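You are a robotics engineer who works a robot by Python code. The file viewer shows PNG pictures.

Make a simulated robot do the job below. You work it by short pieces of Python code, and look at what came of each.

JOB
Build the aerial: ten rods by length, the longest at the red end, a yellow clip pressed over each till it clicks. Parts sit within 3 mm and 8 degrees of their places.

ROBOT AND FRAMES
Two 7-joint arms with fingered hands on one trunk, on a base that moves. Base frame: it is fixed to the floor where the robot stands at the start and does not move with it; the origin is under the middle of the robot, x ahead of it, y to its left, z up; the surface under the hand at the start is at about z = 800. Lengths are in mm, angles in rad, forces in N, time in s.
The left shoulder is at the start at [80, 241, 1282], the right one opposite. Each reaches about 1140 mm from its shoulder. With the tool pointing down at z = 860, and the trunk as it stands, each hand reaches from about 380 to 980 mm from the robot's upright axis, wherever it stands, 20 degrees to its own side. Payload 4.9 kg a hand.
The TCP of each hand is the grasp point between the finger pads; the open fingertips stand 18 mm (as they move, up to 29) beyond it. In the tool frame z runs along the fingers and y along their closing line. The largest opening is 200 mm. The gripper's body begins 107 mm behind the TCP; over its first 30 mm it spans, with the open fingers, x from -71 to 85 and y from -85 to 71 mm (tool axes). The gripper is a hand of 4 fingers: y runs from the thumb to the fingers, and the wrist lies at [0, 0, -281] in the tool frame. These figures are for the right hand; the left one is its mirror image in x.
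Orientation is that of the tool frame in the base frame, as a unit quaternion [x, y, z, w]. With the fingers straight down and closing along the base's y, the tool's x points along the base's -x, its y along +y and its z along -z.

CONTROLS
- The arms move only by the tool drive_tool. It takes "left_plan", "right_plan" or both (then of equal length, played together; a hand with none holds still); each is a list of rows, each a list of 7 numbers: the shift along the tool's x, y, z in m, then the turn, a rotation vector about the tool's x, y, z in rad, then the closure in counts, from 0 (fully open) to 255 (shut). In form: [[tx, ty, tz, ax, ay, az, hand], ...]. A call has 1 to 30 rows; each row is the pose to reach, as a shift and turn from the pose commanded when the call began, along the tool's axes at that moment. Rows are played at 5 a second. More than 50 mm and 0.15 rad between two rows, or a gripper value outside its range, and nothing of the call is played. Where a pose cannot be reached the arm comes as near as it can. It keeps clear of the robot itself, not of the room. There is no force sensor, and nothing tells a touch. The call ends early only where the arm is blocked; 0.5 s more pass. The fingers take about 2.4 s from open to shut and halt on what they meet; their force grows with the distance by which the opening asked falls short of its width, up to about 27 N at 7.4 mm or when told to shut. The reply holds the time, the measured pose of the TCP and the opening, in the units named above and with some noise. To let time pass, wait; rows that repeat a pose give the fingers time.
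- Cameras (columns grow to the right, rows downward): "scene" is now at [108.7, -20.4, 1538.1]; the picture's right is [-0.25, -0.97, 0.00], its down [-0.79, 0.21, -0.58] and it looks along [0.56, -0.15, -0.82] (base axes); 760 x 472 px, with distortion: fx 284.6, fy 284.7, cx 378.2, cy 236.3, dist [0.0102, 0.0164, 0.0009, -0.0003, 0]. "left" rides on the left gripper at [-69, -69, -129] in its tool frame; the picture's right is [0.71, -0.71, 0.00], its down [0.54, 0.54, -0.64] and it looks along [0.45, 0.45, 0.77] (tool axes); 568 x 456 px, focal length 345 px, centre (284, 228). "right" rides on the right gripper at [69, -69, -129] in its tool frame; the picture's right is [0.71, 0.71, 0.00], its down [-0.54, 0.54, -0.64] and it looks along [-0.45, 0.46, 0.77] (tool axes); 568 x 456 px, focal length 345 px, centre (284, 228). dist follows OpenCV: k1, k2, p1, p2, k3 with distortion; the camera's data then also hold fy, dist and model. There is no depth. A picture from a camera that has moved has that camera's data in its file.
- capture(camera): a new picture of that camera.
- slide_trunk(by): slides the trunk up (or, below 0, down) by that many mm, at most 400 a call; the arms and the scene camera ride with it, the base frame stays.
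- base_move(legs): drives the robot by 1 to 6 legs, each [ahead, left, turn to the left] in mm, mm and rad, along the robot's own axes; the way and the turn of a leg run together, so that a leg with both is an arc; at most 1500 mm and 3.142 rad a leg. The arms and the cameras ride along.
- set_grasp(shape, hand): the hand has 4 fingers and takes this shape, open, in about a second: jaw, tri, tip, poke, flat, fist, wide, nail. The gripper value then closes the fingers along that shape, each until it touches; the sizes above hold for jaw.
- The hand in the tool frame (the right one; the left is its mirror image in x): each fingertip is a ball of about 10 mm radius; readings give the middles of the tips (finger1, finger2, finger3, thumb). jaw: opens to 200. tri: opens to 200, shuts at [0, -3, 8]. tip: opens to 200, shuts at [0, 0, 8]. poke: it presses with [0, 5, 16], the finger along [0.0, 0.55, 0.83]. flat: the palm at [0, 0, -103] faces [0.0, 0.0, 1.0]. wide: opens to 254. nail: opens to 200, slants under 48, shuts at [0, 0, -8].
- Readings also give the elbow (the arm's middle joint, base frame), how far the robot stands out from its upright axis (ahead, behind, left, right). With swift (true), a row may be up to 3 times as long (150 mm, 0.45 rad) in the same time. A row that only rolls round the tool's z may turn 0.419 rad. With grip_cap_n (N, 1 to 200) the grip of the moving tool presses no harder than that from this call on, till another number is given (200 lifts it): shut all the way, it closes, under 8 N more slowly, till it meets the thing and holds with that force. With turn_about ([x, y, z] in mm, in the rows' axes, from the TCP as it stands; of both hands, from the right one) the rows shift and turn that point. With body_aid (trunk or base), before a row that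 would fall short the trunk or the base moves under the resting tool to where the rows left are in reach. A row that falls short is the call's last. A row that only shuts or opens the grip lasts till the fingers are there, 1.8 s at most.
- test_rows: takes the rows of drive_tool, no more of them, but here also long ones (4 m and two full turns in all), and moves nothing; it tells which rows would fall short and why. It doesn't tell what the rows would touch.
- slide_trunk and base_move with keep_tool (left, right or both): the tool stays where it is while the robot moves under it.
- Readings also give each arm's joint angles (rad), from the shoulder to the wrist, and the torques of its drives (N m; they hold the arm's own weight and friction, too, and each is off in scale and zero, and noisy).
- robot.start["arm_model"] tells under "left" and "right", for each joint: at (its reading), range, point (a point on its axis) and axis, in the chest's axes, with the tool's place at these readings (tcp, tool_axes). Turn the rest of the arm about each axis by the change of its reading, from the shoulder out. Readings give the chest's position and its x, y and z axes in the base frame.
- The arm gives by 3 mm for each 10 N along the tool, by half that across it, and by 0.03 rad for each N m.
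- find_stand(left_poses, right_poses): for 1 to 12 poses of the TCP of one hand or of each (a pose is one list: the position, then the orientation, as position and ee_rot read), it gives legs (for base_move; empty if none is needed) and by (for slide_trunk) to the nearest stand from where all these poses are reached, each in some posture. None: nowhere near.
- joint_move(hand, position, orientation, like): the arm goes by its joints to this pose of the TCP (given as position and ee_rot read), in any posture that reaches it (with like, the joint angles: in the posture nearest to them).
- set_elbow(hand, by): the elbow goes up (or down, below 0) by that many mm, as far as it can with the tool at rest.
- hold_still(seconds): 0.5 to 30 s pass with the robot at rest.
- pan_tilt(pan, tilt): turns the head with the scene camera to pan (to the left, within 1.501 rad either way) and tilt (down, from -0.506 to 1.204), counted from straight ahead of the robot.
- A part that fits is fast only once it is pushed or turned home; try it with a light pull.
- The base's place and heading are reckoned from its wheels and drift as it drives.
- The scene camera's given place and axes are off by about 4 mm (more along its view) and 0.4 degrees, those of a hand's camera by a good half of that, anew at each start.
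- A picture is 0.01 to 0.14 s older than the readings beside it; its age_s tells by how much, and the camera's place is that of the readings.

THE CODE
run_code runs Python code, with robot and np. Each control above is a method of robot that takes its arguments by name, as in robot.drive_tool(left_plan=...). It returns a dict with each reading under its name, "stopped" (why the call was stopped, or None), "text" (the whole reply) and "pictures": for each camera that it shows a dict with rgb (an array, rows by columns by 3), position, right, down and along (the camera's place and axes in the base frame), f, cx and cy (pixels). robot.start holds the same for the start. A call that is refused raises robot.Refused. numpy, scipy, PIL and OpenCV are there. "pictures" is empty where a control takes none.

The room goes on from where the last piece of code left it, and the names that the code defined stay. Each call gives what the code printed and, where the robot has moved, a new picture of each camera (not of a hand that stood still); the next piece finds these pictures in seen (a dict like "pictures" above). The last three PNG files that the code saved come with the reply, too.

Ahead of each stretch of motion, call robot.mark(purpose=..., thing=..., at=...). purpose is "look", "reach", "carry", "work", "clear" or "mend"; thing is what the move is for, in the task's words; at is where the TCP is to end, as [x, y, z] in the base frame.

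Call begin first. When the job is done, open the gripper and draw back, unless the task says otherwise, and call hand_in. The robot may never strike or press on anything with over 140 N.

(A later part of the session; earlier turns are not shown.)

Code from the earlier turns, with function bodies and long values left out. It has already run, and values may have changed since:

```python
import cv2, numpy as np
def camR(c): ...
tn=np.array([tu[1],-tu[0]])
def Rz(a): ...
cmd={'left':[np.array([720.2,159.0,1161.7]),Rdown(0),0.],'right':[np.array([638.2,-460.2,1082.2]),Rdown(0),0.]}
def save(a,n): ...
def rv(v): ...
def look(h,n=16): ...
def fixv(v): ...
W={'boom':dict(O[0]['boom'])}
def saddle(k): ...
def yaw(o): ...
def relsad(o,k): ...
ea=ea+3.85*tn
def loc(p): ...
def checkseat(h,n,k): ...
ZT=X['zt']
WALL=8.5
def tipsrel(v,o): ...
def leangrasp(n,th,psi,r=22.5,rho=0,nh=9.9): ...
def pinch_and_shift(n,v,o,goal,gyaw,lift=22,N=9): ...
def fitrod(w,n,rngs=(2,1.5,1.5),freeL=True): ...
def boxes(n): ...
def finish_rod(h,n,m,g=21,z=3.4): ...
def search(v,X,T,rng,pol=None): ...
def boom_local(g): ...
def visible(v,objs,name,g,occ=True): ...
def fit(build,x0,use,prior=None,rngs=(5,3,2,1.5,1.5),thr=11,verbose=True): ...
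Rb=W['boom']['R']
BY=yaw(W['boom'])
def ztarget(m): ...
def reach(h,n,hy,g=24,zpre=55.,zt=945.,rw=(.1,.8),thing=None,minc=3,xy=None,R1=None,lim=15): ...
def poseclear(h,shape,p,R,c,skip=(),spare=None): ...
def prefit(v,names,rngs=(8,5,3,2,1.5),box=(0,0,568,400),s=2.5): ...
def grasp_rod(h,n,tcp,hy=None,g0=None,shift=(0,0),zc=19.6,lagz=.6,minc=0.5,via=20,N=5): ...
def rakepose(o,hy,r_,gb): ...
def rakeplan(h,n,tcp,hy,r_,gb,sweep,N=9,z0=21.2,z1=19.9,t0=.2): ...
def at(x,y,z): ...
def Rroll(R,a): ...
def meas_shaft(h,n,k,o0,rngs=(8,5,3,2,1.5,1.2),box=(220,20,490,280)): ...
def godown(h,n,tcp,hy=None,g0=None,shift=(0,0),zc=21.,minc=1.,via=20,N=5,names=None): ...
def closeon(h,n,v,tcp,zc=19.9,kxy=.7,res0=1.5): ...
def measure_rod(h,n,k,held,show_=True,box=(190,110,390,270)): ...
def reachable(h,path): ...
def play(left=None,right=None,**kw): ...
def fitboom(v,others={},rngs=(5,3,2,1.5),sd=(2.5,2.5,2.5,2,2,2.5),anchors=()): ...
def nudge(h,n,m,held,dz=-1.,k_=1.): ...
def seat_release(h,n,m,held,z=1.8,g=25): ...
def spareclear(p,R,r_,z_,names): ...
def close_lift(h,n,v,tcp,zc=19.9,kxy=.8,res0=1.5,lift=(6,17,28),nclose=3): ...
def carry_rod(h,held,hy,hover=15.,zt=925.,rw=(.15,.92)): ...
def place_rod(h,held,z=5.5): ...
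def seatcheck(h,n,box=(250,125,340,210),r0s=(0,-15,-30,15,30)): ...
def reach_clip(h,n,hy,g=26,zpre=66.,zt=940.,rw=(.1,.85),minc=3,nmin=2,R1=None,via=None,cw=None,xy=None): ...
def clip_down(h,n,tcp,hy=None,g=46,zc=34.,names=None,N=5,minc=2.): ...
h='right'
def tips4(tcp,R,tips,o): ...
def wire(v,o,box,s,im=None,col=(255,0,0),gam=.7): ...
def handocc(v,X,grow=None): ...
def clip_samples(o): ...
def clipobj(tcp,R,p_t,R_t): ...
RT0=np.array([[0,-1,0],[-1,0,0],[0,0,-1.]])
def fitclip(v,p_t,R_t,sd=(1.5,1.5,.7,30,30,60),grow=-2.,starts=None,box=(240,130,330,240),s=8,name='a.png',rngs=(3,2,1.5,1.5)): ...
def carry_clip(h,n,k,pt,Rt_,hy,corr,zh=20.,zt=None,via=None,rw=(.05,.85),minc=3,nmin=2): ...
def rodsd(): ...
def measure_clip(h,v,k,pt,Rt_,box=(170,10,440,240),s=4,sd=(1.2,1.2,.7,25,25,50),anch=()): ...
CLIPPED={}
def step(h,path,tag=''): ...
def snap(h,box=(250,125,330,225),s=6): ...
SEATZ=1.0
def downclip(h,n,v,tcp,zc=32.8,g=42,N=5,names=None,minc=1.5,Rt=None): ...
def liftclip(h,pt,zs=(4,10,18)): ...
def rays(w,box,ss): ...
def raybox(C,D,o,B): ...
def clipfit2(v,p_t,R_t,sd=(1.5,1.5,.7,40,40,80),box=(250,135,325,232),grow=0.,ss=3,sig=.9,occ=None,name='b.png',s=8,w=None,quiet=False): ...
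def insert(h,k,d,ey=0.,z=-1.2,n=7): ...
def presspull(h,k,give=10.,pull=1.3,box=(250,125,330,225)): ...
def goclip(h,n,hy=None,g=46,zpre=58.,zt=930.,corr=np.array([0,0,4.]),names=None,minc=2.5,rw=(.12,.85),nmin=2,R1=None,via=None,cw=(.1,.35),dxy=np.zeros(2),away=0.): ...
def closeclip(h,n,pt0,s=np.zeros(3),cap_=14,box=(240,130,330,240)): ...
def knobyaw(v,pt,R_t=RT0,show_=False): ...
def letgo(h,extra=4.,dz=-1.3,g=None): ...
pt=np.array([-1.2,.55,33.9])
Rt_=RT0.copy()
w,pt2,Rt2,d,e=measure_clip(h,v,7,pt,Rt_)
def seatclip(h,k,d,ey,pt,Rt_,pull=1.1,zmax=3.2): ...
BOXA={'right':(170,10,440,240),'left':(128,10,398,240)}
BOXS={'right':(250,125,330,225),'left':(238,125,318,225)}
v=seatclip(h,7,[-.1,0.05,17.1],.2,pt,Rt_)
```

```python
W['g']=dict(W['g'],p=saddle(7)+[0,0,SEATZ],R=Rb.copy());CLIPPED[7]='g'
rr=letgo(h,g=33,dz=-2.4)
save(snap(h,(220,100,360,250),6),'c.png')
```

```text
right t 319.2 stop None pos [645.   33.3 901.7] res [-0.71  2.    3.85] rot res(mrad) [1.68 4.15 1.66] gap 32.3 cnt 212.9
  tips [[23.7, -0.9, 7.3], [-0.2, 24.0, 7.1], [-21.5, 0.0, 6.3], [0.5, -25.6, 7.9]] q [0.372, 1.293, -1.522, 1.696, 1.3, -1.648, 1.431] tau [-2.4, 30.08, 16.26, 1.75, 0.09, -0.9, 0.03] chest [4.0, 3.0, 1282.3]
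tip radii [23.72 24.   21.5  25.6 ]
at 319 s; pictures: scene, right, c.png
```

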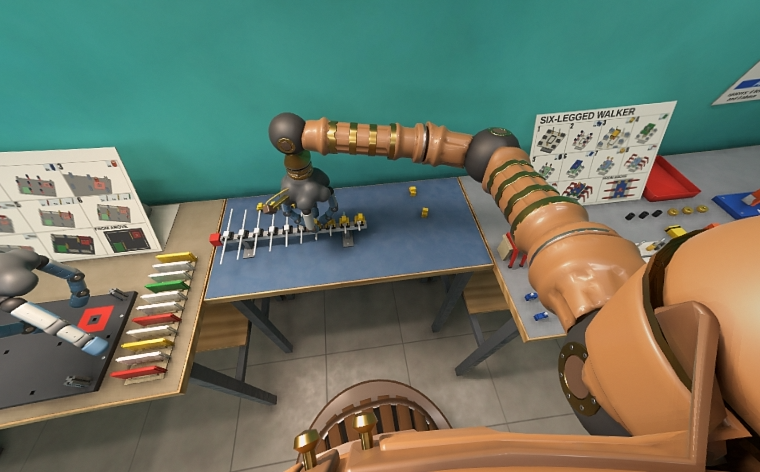

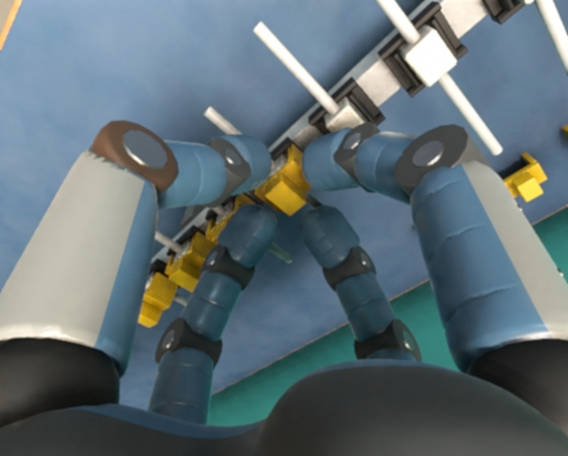

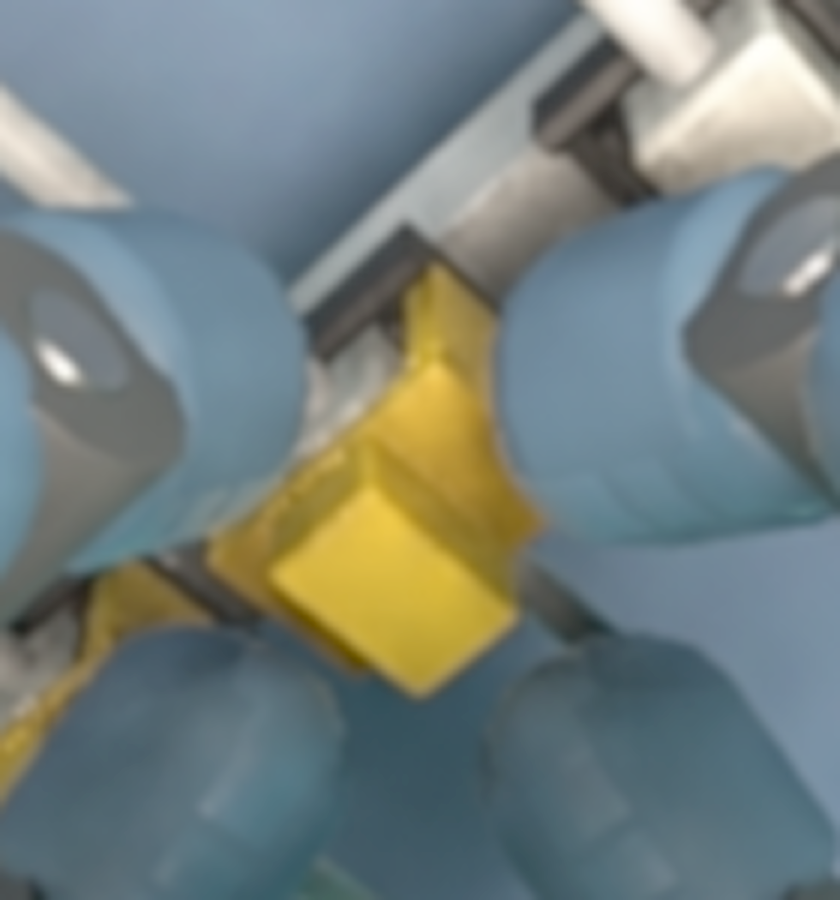

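```python
v,tcp=goclip(h,'f',names='fe',away=2.5,zpre=60,minc=2.)
```

```text
right rows 15 clearance {'D': (14.4, 0, (-26, 0, 7)), 'I': (13.9, 0, (26, 0, 7)), 'g': (8.6, 0, (0, -26, 7)), 'h': (3.2, 0, (-26, 0, 7))}
right t 322.9 stop None pos [ 657.9 -323.5  857.3] res [-0.33 -1.1  -0.63] rot res(mrad) [4.38 0.9  0.78] gap 46.2 cnt 196.4
  tips [[32.2, 0.0, 7.7], [0.2, 31.7, 8.3], [-32.4, -0.3, 8.1], [0.5, -31.3, 8.4]] q [1.03, 1.337, -1.689, 1.805, 1.319, -1.506, -0.253] tau [-3.06, 28.68, 17.31, 1.99, -0.12, -0.32, 0.2] chest [5.2, 1.6, 1284.2]
view 150 given cam in tool [ 1.01  0.55 -0.32] base [-0.6   0.97  0.33] rot [ 1.68 -0.6   0.67]
  fit: [(0, 'f', 73, 0.15), (0, 'e', 88, 0.23)]
   zt [800.45] +- [1.29]
   f801 [ 658.1  -322.33 -118.3 ] +- [0.84 0.61 0.48]
   e200 [ 758.61 -314.42  -96.49] +- [1.48 0.68 0.59]
   v0 [-0.    0.    0.01  0.32 -0.06  0.  ] +- [0.5  0.5  0.49 1.48 1.46 1.5 ]
f shift [-0.13  0.07] 1.6 local [  56.16 -603.03] -111.4
e shift [ 0.58 -0.94] -0.5 local [ 154.97 -583.01] -89.5
dz [0.   0.   0.47] clip in tool [ 0.24  0.93 56.85] yaw 1.6057360491315364
at 323 s; pictures: scene, right, a.png
```

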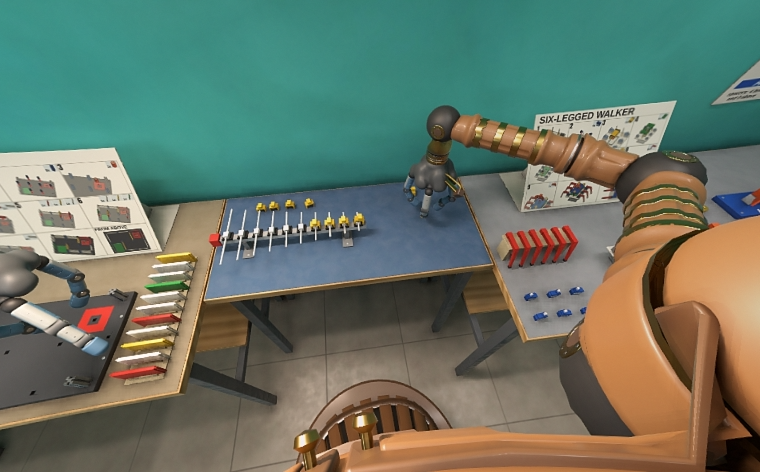

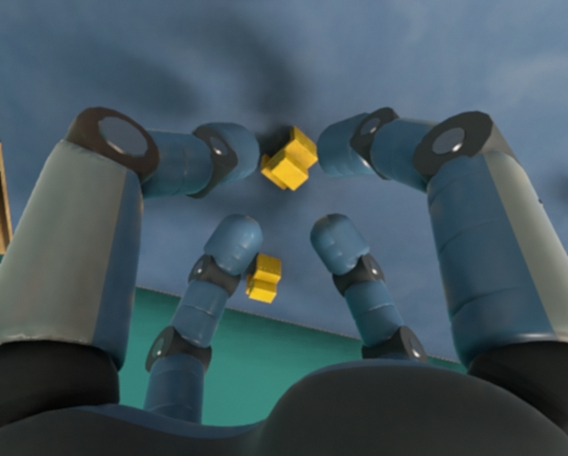

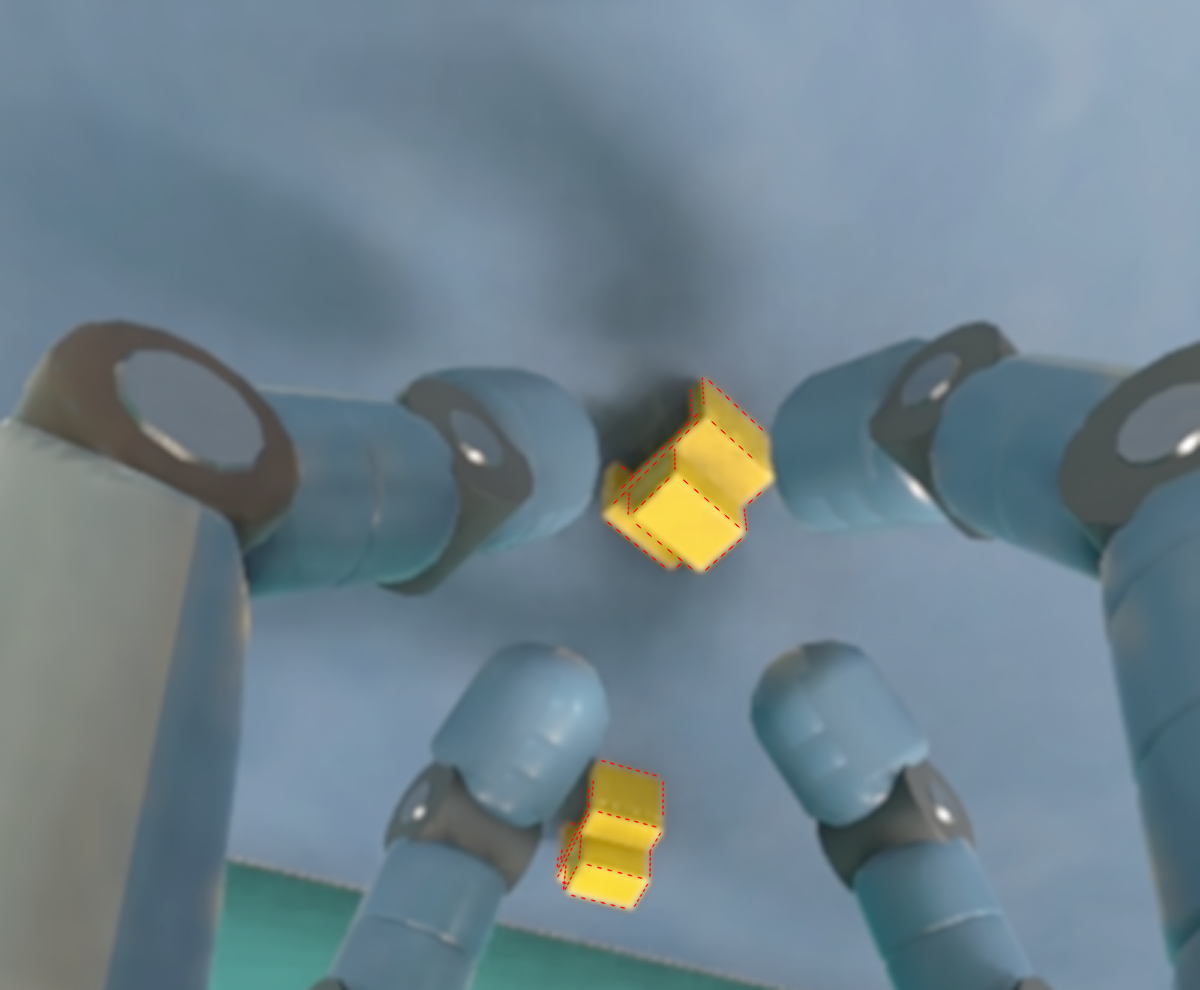

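```python
v150=v;tcp150=tcp;We=dict(W['e'])
v,tcp=downclip(h,'f',v,tcp,names='fe',g=46,zc=32.2)
```

```text
right rows 5 clearance {'f': (9.7, 4, (-33, 0, 8)), 'table': (14.2, 4, (33, 0, 8))}
right t 324.2 stop None pos [ 658.  -323.1  833. ] res [ 0.69 -1.38 -0.28] rot res(mrad) [5.35 4.84 1.86] gap 46.2 cnt 196.4
  tips [[32.2, 0.0, 7.7], [0.2, 31.7, 8.3], [-32.4, -0.3, 8.1], [0.5, -31.3, 8.4]] q [1.026, 1.311, -1.717, 1.785, 1.286, -1.485, -0.286] tau [-2.63, 28.95, 17.06, 1.68, -0.08, -0.29, 0.2] chest [5.1, 1.6, 1284.1]
view 151 given cam in tool [ 2.58  0.59 -1.48] base [-1.99  1.73  1.5 ] rot [-1.87 -2.96 -1.19]
  fit: [(0, 'f', 93, 0.2), (0, 'e', 101, 0.26)]
   zt [799.99] +- [1.01]
   f748 [ 659.29 -322.21 -117.67] +- [0.75 0.59 0.39]
   e641 [ 759.67 -314.22  -96.48] +- [1.29 0.66 0.47]
   v0 [-0.01 -0.    0.03  0.02 -0.17 -0.  ] +- [0.5  0.5  0.49 1.45 1.45 1.5 ]
f shift [1.19 0.12] 0.6 local [  57.32 -602.77] -110.7
e shift [1.05 0.19] 0.0 local [ 155.99 -582.7 ] -89.5
dz [0.   0.   0.94] clip in tool [-0.94  1.32 33.01] yaw 0.5702118158372116 height by the first dz 32.54553610709297
at 324 s; pictures: scene, right, a.png
```

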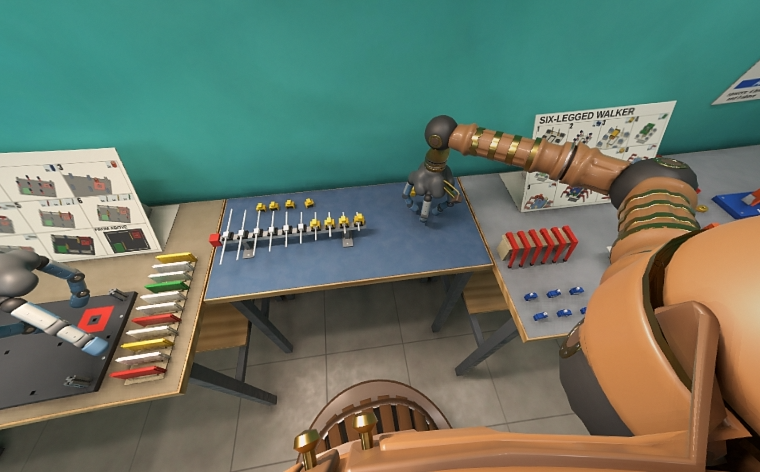

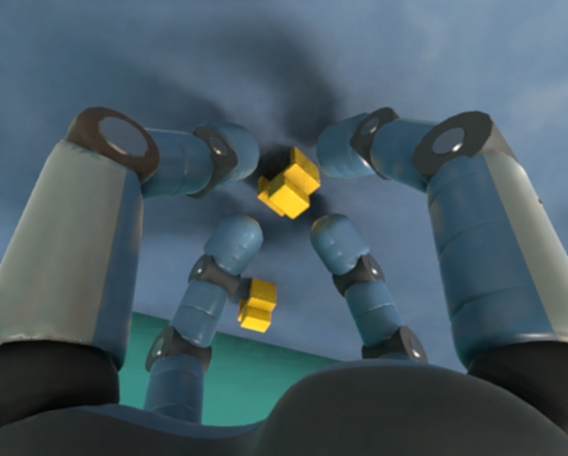

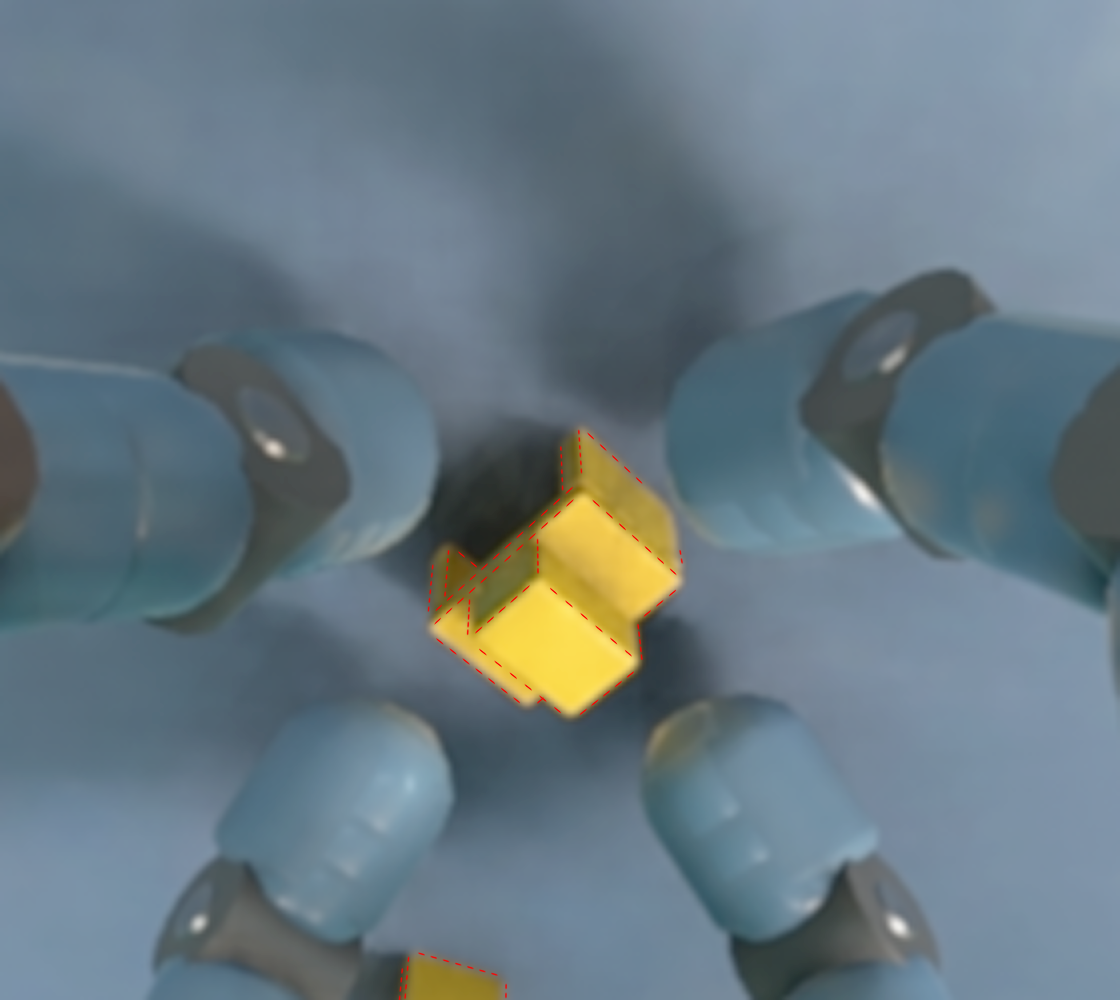

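```python
v151=v;tcp151=tcp
v,pt,Rt2=closeclip(h,'f',np.array([-1.2,.7,33.2]),s=np.array([0,.4,.5]));knobyaw(v,pt);
```

```text
right t 327.1 stop None pos [ 657.7 -321.7  833.3] res [ 0.2  -0.34  0.92] rot res(mrad) [2.92 3.39 1.86] gap 20.7 cnt 237.1
  tips [[15.5, -0.3, 6.9], [0.2, 15.7, 6.1], [-17.4, -0.3, 6.0], [0.0, -16.8, 7.5]] q [1.026, 1.311, -1.717, 1.787, 1.286, -1.485, -0.284] tau [-2.74, 27.64, 16.25, 2.4, -0.08, -0.42, -0.02] chest [4.9, 1.8, 1284.2]
view 152 given cam in tool [ 2.4   0.44 -1.86] base [-1.9   1.52  1.87] rot [-0.04 -1.77 -0.11]
  clip fit 35 0.19 in tool [-1.07  0.64 33.41] rot(deg, tool) [ 0.92 -0.26 -2.05] sd [ 0.38  0.48  0.64 14.93 11.41 16.3 ] others [(33, 0.15, np.float64(0.8)), (31, 0.12, np.float64(0.6)), (32, 0.18, np.float64(0.7)), (32, 0.18, np.float64(0.7))]
  knob yaw (deg, rms, n, offset px) [(-1.0, 0.16, 12.0, 0.23), (0.2, 0.1, 12.0, -0.78)]
at 327 s; pictures: scene, right, a.png
```

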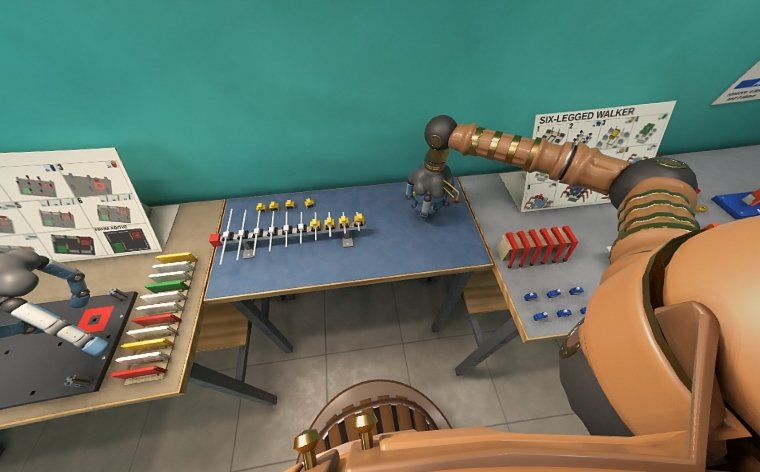

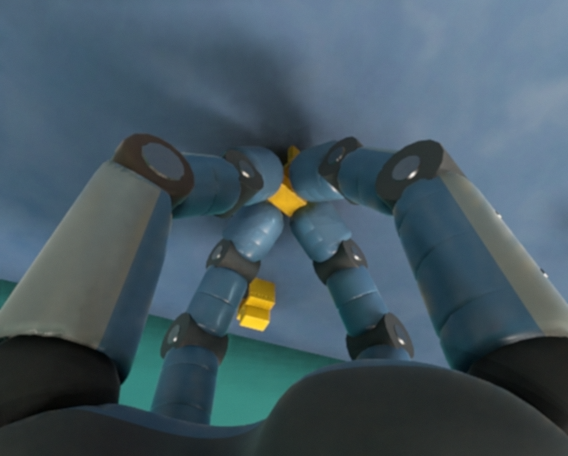

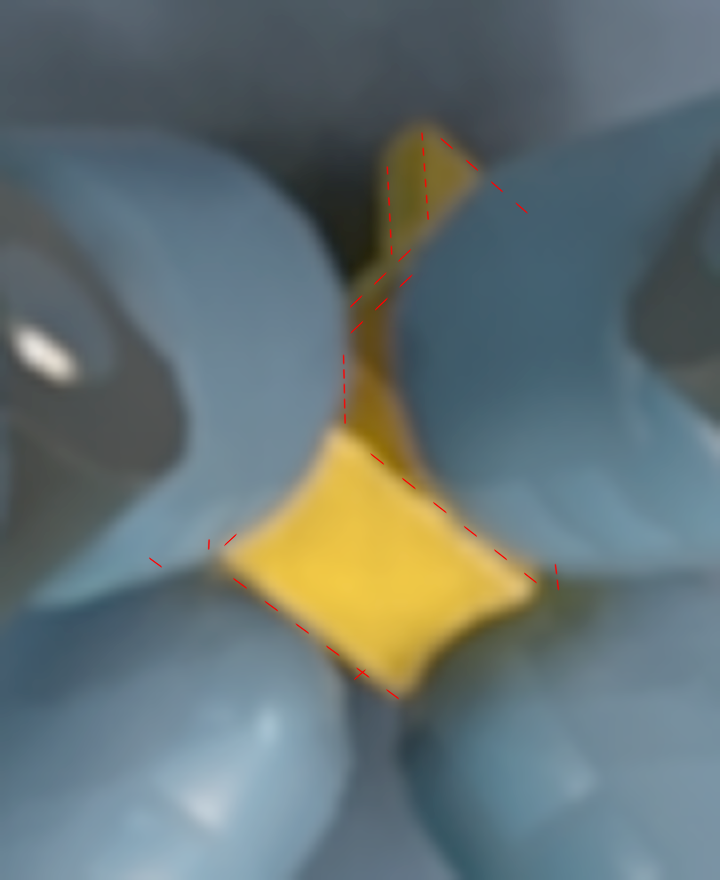

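```python
pt=np.array([-1.2,.7,34.]);Rt_=rv(np.radians([0,0,-.8]))@RT0
v=carry_clip(h,'f',6,pt,Rt_,BY-90,np.array([-1.0,2.6,5.2]),zh=17,zt=960,rw=(.12,.88),nmin=14)
w,pt2,Rt2,d,e=measure_clip(h,v,6,pt,Rt_);knobyaw(v,pt2);FREE=w['tcp'][0][2]-cmd[h][0][2];print(FREE)
```

```text
right rows 16 clearance {'table': (5.1, 0, (10, 7, 32)), 'g': (13.8, 13, (-13, -6, 32)), 'I': (5.2, 15, (10, -6, 32)), 'boom': (10.8, 15, (10, -6, 32))}
right t 330.7 stop None pos [649.9  73.5 913.2] res [-0.47  0.39  0.69] rot res(mrad) [ 4.14 -1.7   0.84] gap 21.0 cnt 237.2
  tips [[15.5, -0.3, 6.9], [0.2, 15.7, 6.1], [-17.4, -0.3, 6.0], [-0.1, -17.5, 5.9]] q [0.283, 1.319, -1.506, 1.632, 1.319, -1.641, 1.466] tau [-3.74, 31.51, 18.12, 2.53, -0.08, -0.12, 0.05] chest [4.5, 3.8, 1283.3]
view 153 given cam in tool [-0.74 -0.35 -1.98] base [-0.45 -0.69  1.98] rot [ 0.11 -0.83  0.21]
  boom fit 90 0.12 correction [-0.8   1.64  5.16 -0.59 -0.94  1.1 ] others [(90, np.float64(0.0)), (90, np.float64(0.0)), (89, np.float64(0.0)), (89, np.float64(0.0)), (64, np.float64(2.7))]
  clip fit 31 0.13 in tool [-1.09  0.68 34.02] rot(deg, tool) [ 0.72  0.49 -1.6 ] sd [ 0.39  0.49  0.64 17.46 13.04 18.04] others [(29, 0.11, np.float64(0.0)), (28, 0.13, np.float64(0.2)), (28, 0.13, np.float64(0.2)), (27, 0.17, np.float64(0.3))]
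clip rel saddle [-0.14 -0.36 17.64] [ 0.92 -0.59 -0.72]
by the prior grip [-0.12 -0.47 17.65] [ 0.11  0.13 -0.22]
  knob yaw (deg, rms, n, offset px) [(2.3, 0.14, 9.0, 1.17), (0.2, 0.09, 14.0, 0.19)]
5.853498457866067
at 331 s; pictures: scene, right, b.png, a.png
```

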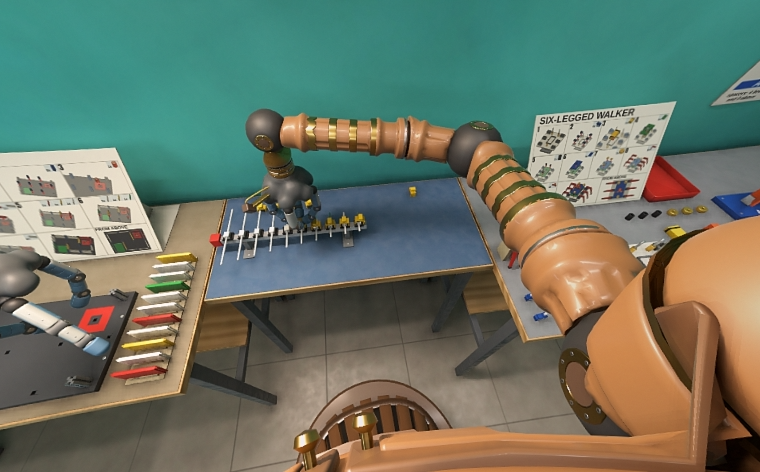

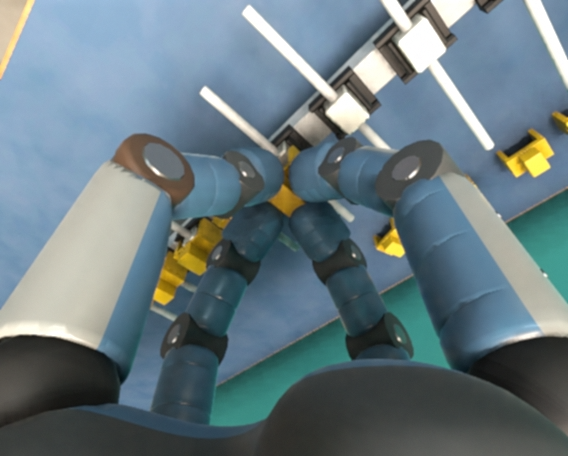

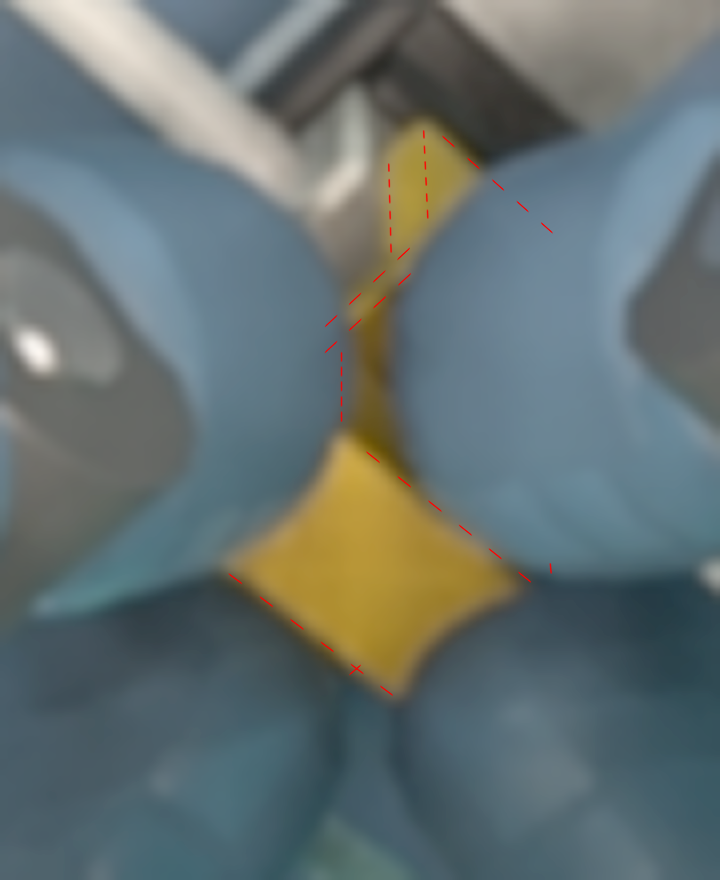

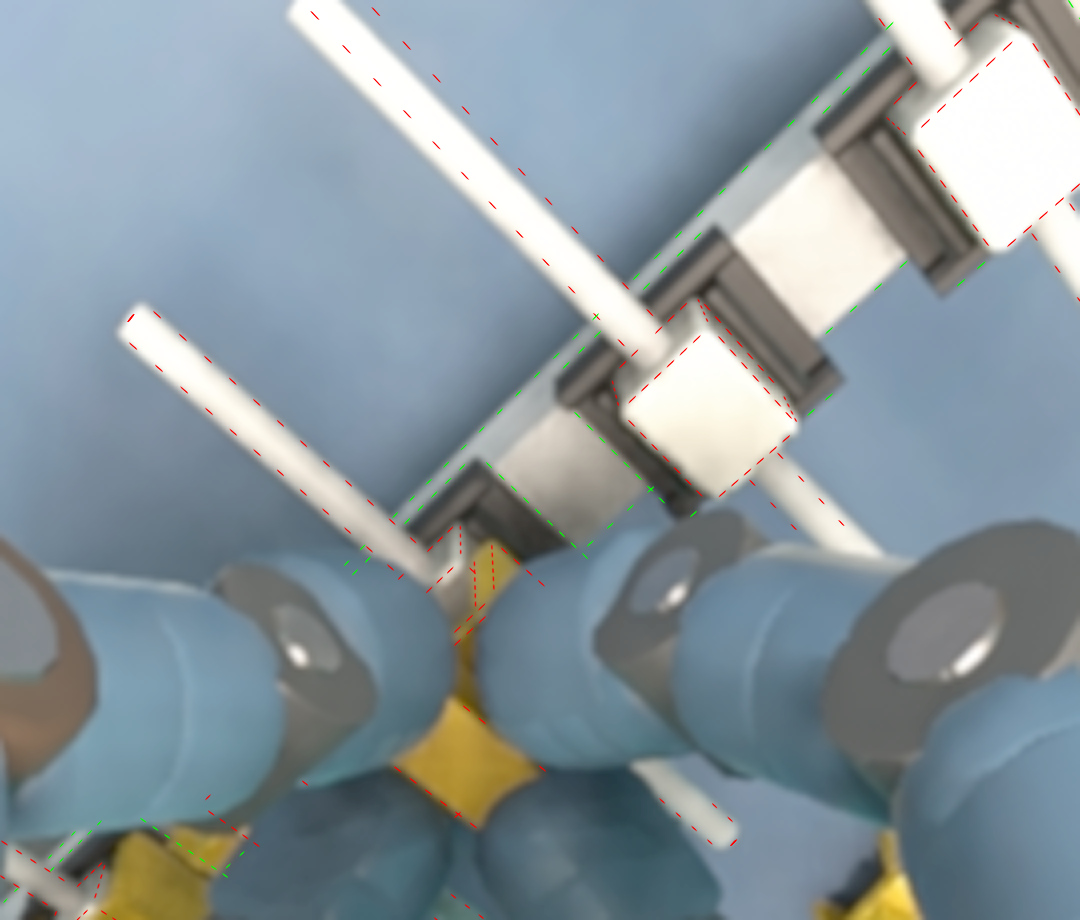

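```python
def presspull(h,k,zn,give=9.,pull=2.1,box=(250,125,330,225)):
    # zn: commanded height at which the seated clip bears no load
    p0,R0_,c=cmd[h]
    robot.mark(purpose='work',thing='yellow clip',at=list(map(float,saddle(k)+[0,0,35.])))
    ims=[snap(h,box)];zs=np.linspace(p0[2],zn-give,4)[1:]
    r,p=step(h,[[np.r_[p0[:2],z],R0_,c] for z in zs],'press');ims.append(snap(h,box))
    r,p=step(h,[[np.r_[p0[:2],z],R0_,c] for z in (zn-5.5,zn-1.5,zn+1.1,zn+pull)],'pull ');ims.append(snap(h,box))
    save(np.hstack(ims),'c.png');return look(h,24)
def seatclip(h,k,d,ey,pt,Rt_,free,pull=2.1,zmax=3.2):
    v=insert(h,k,np.array(d),ey=ey)
    w,pt2,Rt2,d,e=measure_clip(h,v,k,pt,Rt_,sd=(1.2,1.2,1.5,30,30,50),box=BOXA[h]);z1=w['tcp'][0][2]
    z=relsad(clipobj(*w['tcp'],pt,Rt_),k)[0][2]
    if z>zmax:print('NOT DOWN');return v
    v=presspull(h,k,z1-free,pull=pull,box=BOXS[h])
    w,pt2,Rt2,d,e=measure_clip(h,v,k,pt,Rt_,sd=(1.2,1.2,1.5,30,30,50),box=BOXA[h]);print('true rise of the hand from light push to pull',round(w['tcp'][0][2]-z1,2),'give in the pull',round(free-(w['tcp'][0][2]-cmd[h][0][2]),2));return v
v=seatclip(h,6,[.3,-.5,17.4],0.,pt,Rt_,5.5)
```

```text
right t 332.2 stop None pos [651.5  74.1 900.7] res [1.36 0.45 6.79] rot res(mrad) [ 5.45 -3.2   0.84] gap 21.1 cnt 237.2
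  tips [[15.5, -0.3, 6.9], [0.2, 15.7, 6.1], [-17.4, -0.3, 6.0], [0.0, -15.8, 5.6]] q [0.283, 1.318, -1.529, 1.625, 1.316, -1.614, 1.464] tau [-3.36, 26.71, 13.68, 0.67, -0.09, -0.31, 0.08] chest [5.3, 3.0, 1279.9]
view 154 given cam in tool [-0.03 -3.08 -0.68] base [-3.06  0.38  0.67] rot [-0.31 -0.08  1.31]
  boom fit 88 0.1 correction [-2.29  2.63  3.16 -0.24 -0.52  2.18] others [(88, np.float64(0.0)), (88, np.float64(0.0)), (88, np.float64(0.0)), (69, np.float64(2.2)), (33, np.float64(5.3))]
  clip fit 31 0.18 in tool [-1.23 -0.12 34.6 ] rot(deg, tool) [-1.55  1.11 -0.82] sd [ 0.53  0.66  1.1  21.95 16.29 21.9 ] others [(30, 0.16, np.float64(0.7)), (31, 0.2, np.float64(0.5)), (31, 0.2, np.float64(0.5)), (29, 0.18, np.float64(0.7))]
clip rel saddle [-1.    1.16  2.54] [ 0.17  1.73 -1.42]
by the prior grip [-0.18  1.19  3.14] [ 0.17  0.18 -0.32]
press t 333.1 cmd z 889.4 pos [651.5  74.  900.5] res [ 1.36  0.35 11.14] tau [-2.18 21.54  8.89 -0.62] tips [6.1 6.1 6.  5.6] [15.42 15.7  17.4  15.8 ]
pull  t 334.3 cmd z 900.5 pos [651.5  73.9 900.9] res [1.36 0.25 0.44] tau [-1.55 33.19 19.26  3.06] tips [7.3 6.1 6.  5.6] [15.9 15.7 16.1 15.8]
view 155 given cam in tool [-0.33 -1.5  -0.58] base [-1.53 -0.13  0.57] rot [-1.47 -3.24  0.88]
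  boom fit 89 0.1 correction [-2.31  2.68  3.1  -0.88 -0.39  2.38] others [(89, np.float64(0.0)), (89, np.float64(0.0)), (77, np.float64(4.0)), (67, np.float64(2.6)), (29, np.float64(5.3))]
  clip fit 31 0.21 in tool [-1.29  0.21 34.9 ] rot(deg, tool) [ 1.5   0.82 -1.25] sd [ 0.55  0.66  1.13 22.82 15.68 21.13] others [(31, 0.21, np.float64(0.0)), (29, 0.25, np.float64(0.4)), (29, 0.26, np.float64(0.4)), (26, 0.21, np.float64(0.5))]
clip rel saddle [-0.73  0.98  2.38] [ 0.65 -1.4  -1.2 ]
by the prior grip [-0.24  1.06  3.29] [ 0.18  0.09 -0.36]
true rise of the hand from light push to pull 0.14 give in the pull 1.96
at 334 s; pictures: scene, right, c.png, b.png, a.png
```

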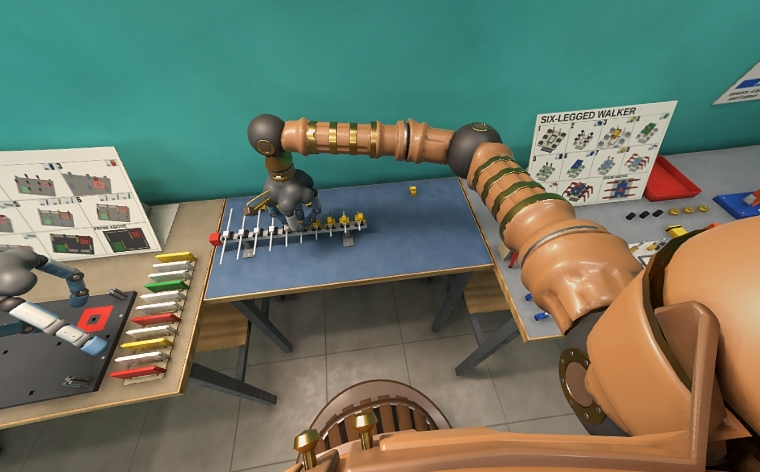

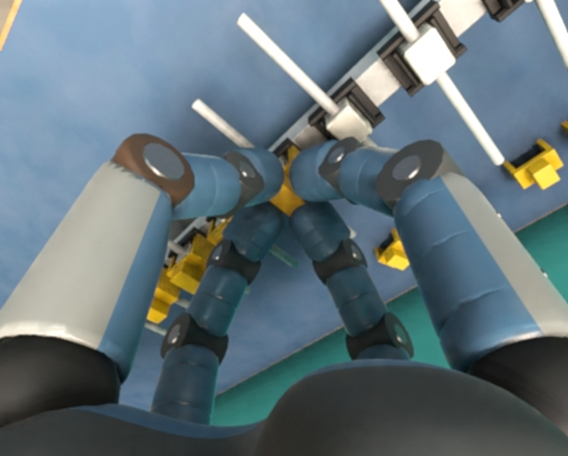

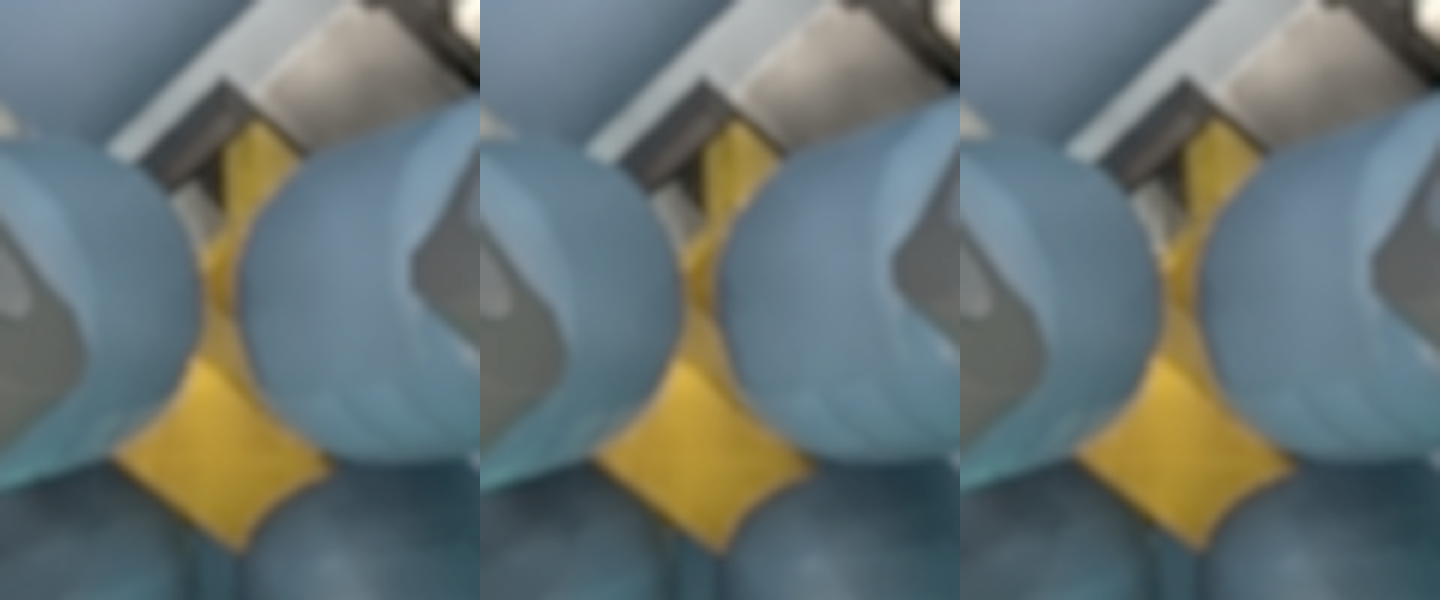

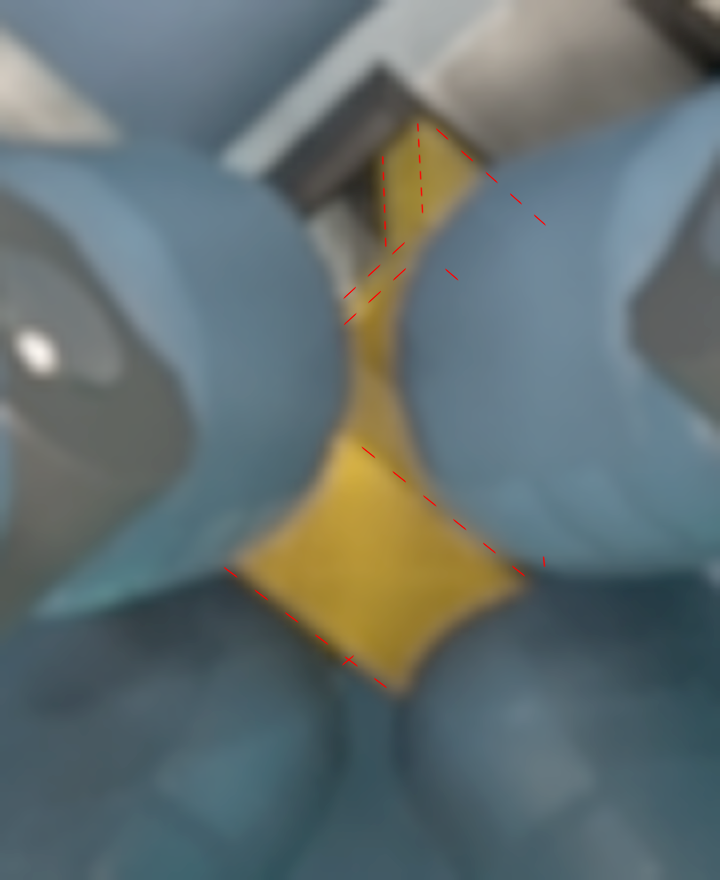

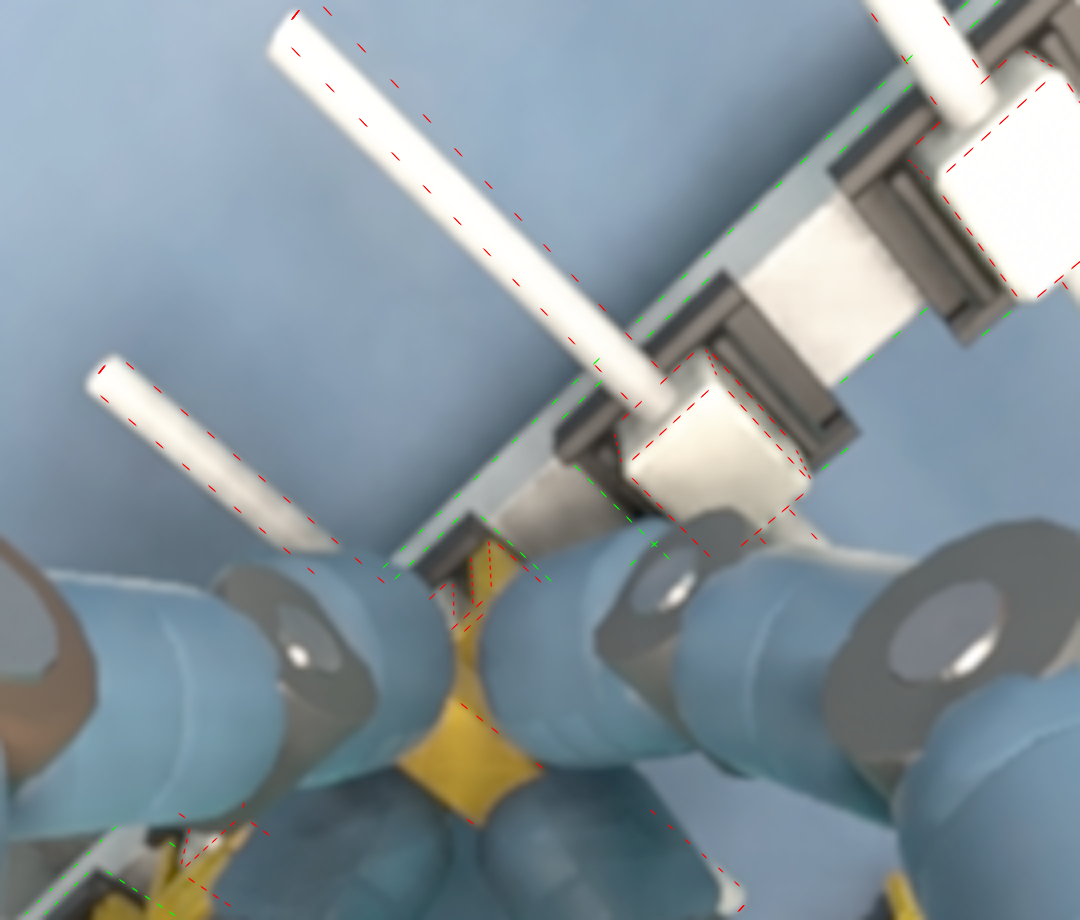

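```python
W['f']=dict(W['f'],p=saddle(6)+[0,0,SEATZ],R=Rb.copy());CLIPPED[6]='f'
rr=letgo(h,g=29.5,dz=-.6)
save(snap(h,(220,100,360,250),6),'c.png')
# wall base line from the two views over clip f
for vv,tc in ((v150,tcp150),(v151,tcp151)):
    w_=fixv(vv);dz=tc[2]-vv['tcp'][0][2];I=vv['rgb'].astype(float);P=[]
    for u in list(range(135,160,6))+list(range(215,345,10))+list(range(415,445,8)):
        col=(I[:,u-1:u+2,1]-I[:,u-1:u+2,2]).mean(1);j=[j for j in range(270,380) if col[j]>0 and col[j+3]>8 and col[j-4]<-5]
        if j:
            j=j[0];vv_=j-1+(0-col[j-1])/(col[j]-col[j-1]+1e-9) if col[j-1]<0 else j
            d_=camR(w_)@np.array([(u-w_['cx'])/w_['f'],(vv_-w_['cy'])/w_['f'],1]);X=w_['position']+d_*((ZT-dz-w_['position'][2])/d_[2]);P.append(loc(X)[:2])
    print(np.round(np.array(P),1).tolist())
print('e',loc(W['e']['p']),yaw(W['e'])-BY, 'WALL model at e',WALL-(W['e']['p'][:2]-ea)@tn)
```

```text
right t 336.0 stop None pos [650.5  74.2 901.9] res [0.36 0.55 2.04] rot res(mrad) [ 6.96 -1.89  0.84] gap 28.7 cnt 217.4
  tips [[23.1, 0.2, 8.6], [0.7, 21.6, 6.9], [-20.5, 0.3, 5.7], [-0.2, -23.4, 7.9]] q [0.283, 1.316, -1.524, 1.628, 1.314, -1.621, 1.464] tau [-2.49, 31.52, 17.1, 1.77, -0.03, -0.68, 0.15] chest [5.0, 3.7, 1280.5]
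tip radii [23.1  21.61 20.5  23.4 ]
[[182.2, -589.0]]
[[141.4, -589.8], [141.2, -582.5], [142.0, -574.6]]
e [ 155.99 -582.7   -65.78] -89.53242202987965 WALL model at e 67.5313526967696
(yaw_, th)
at 336 s; pictures: scene, right, c.png
```

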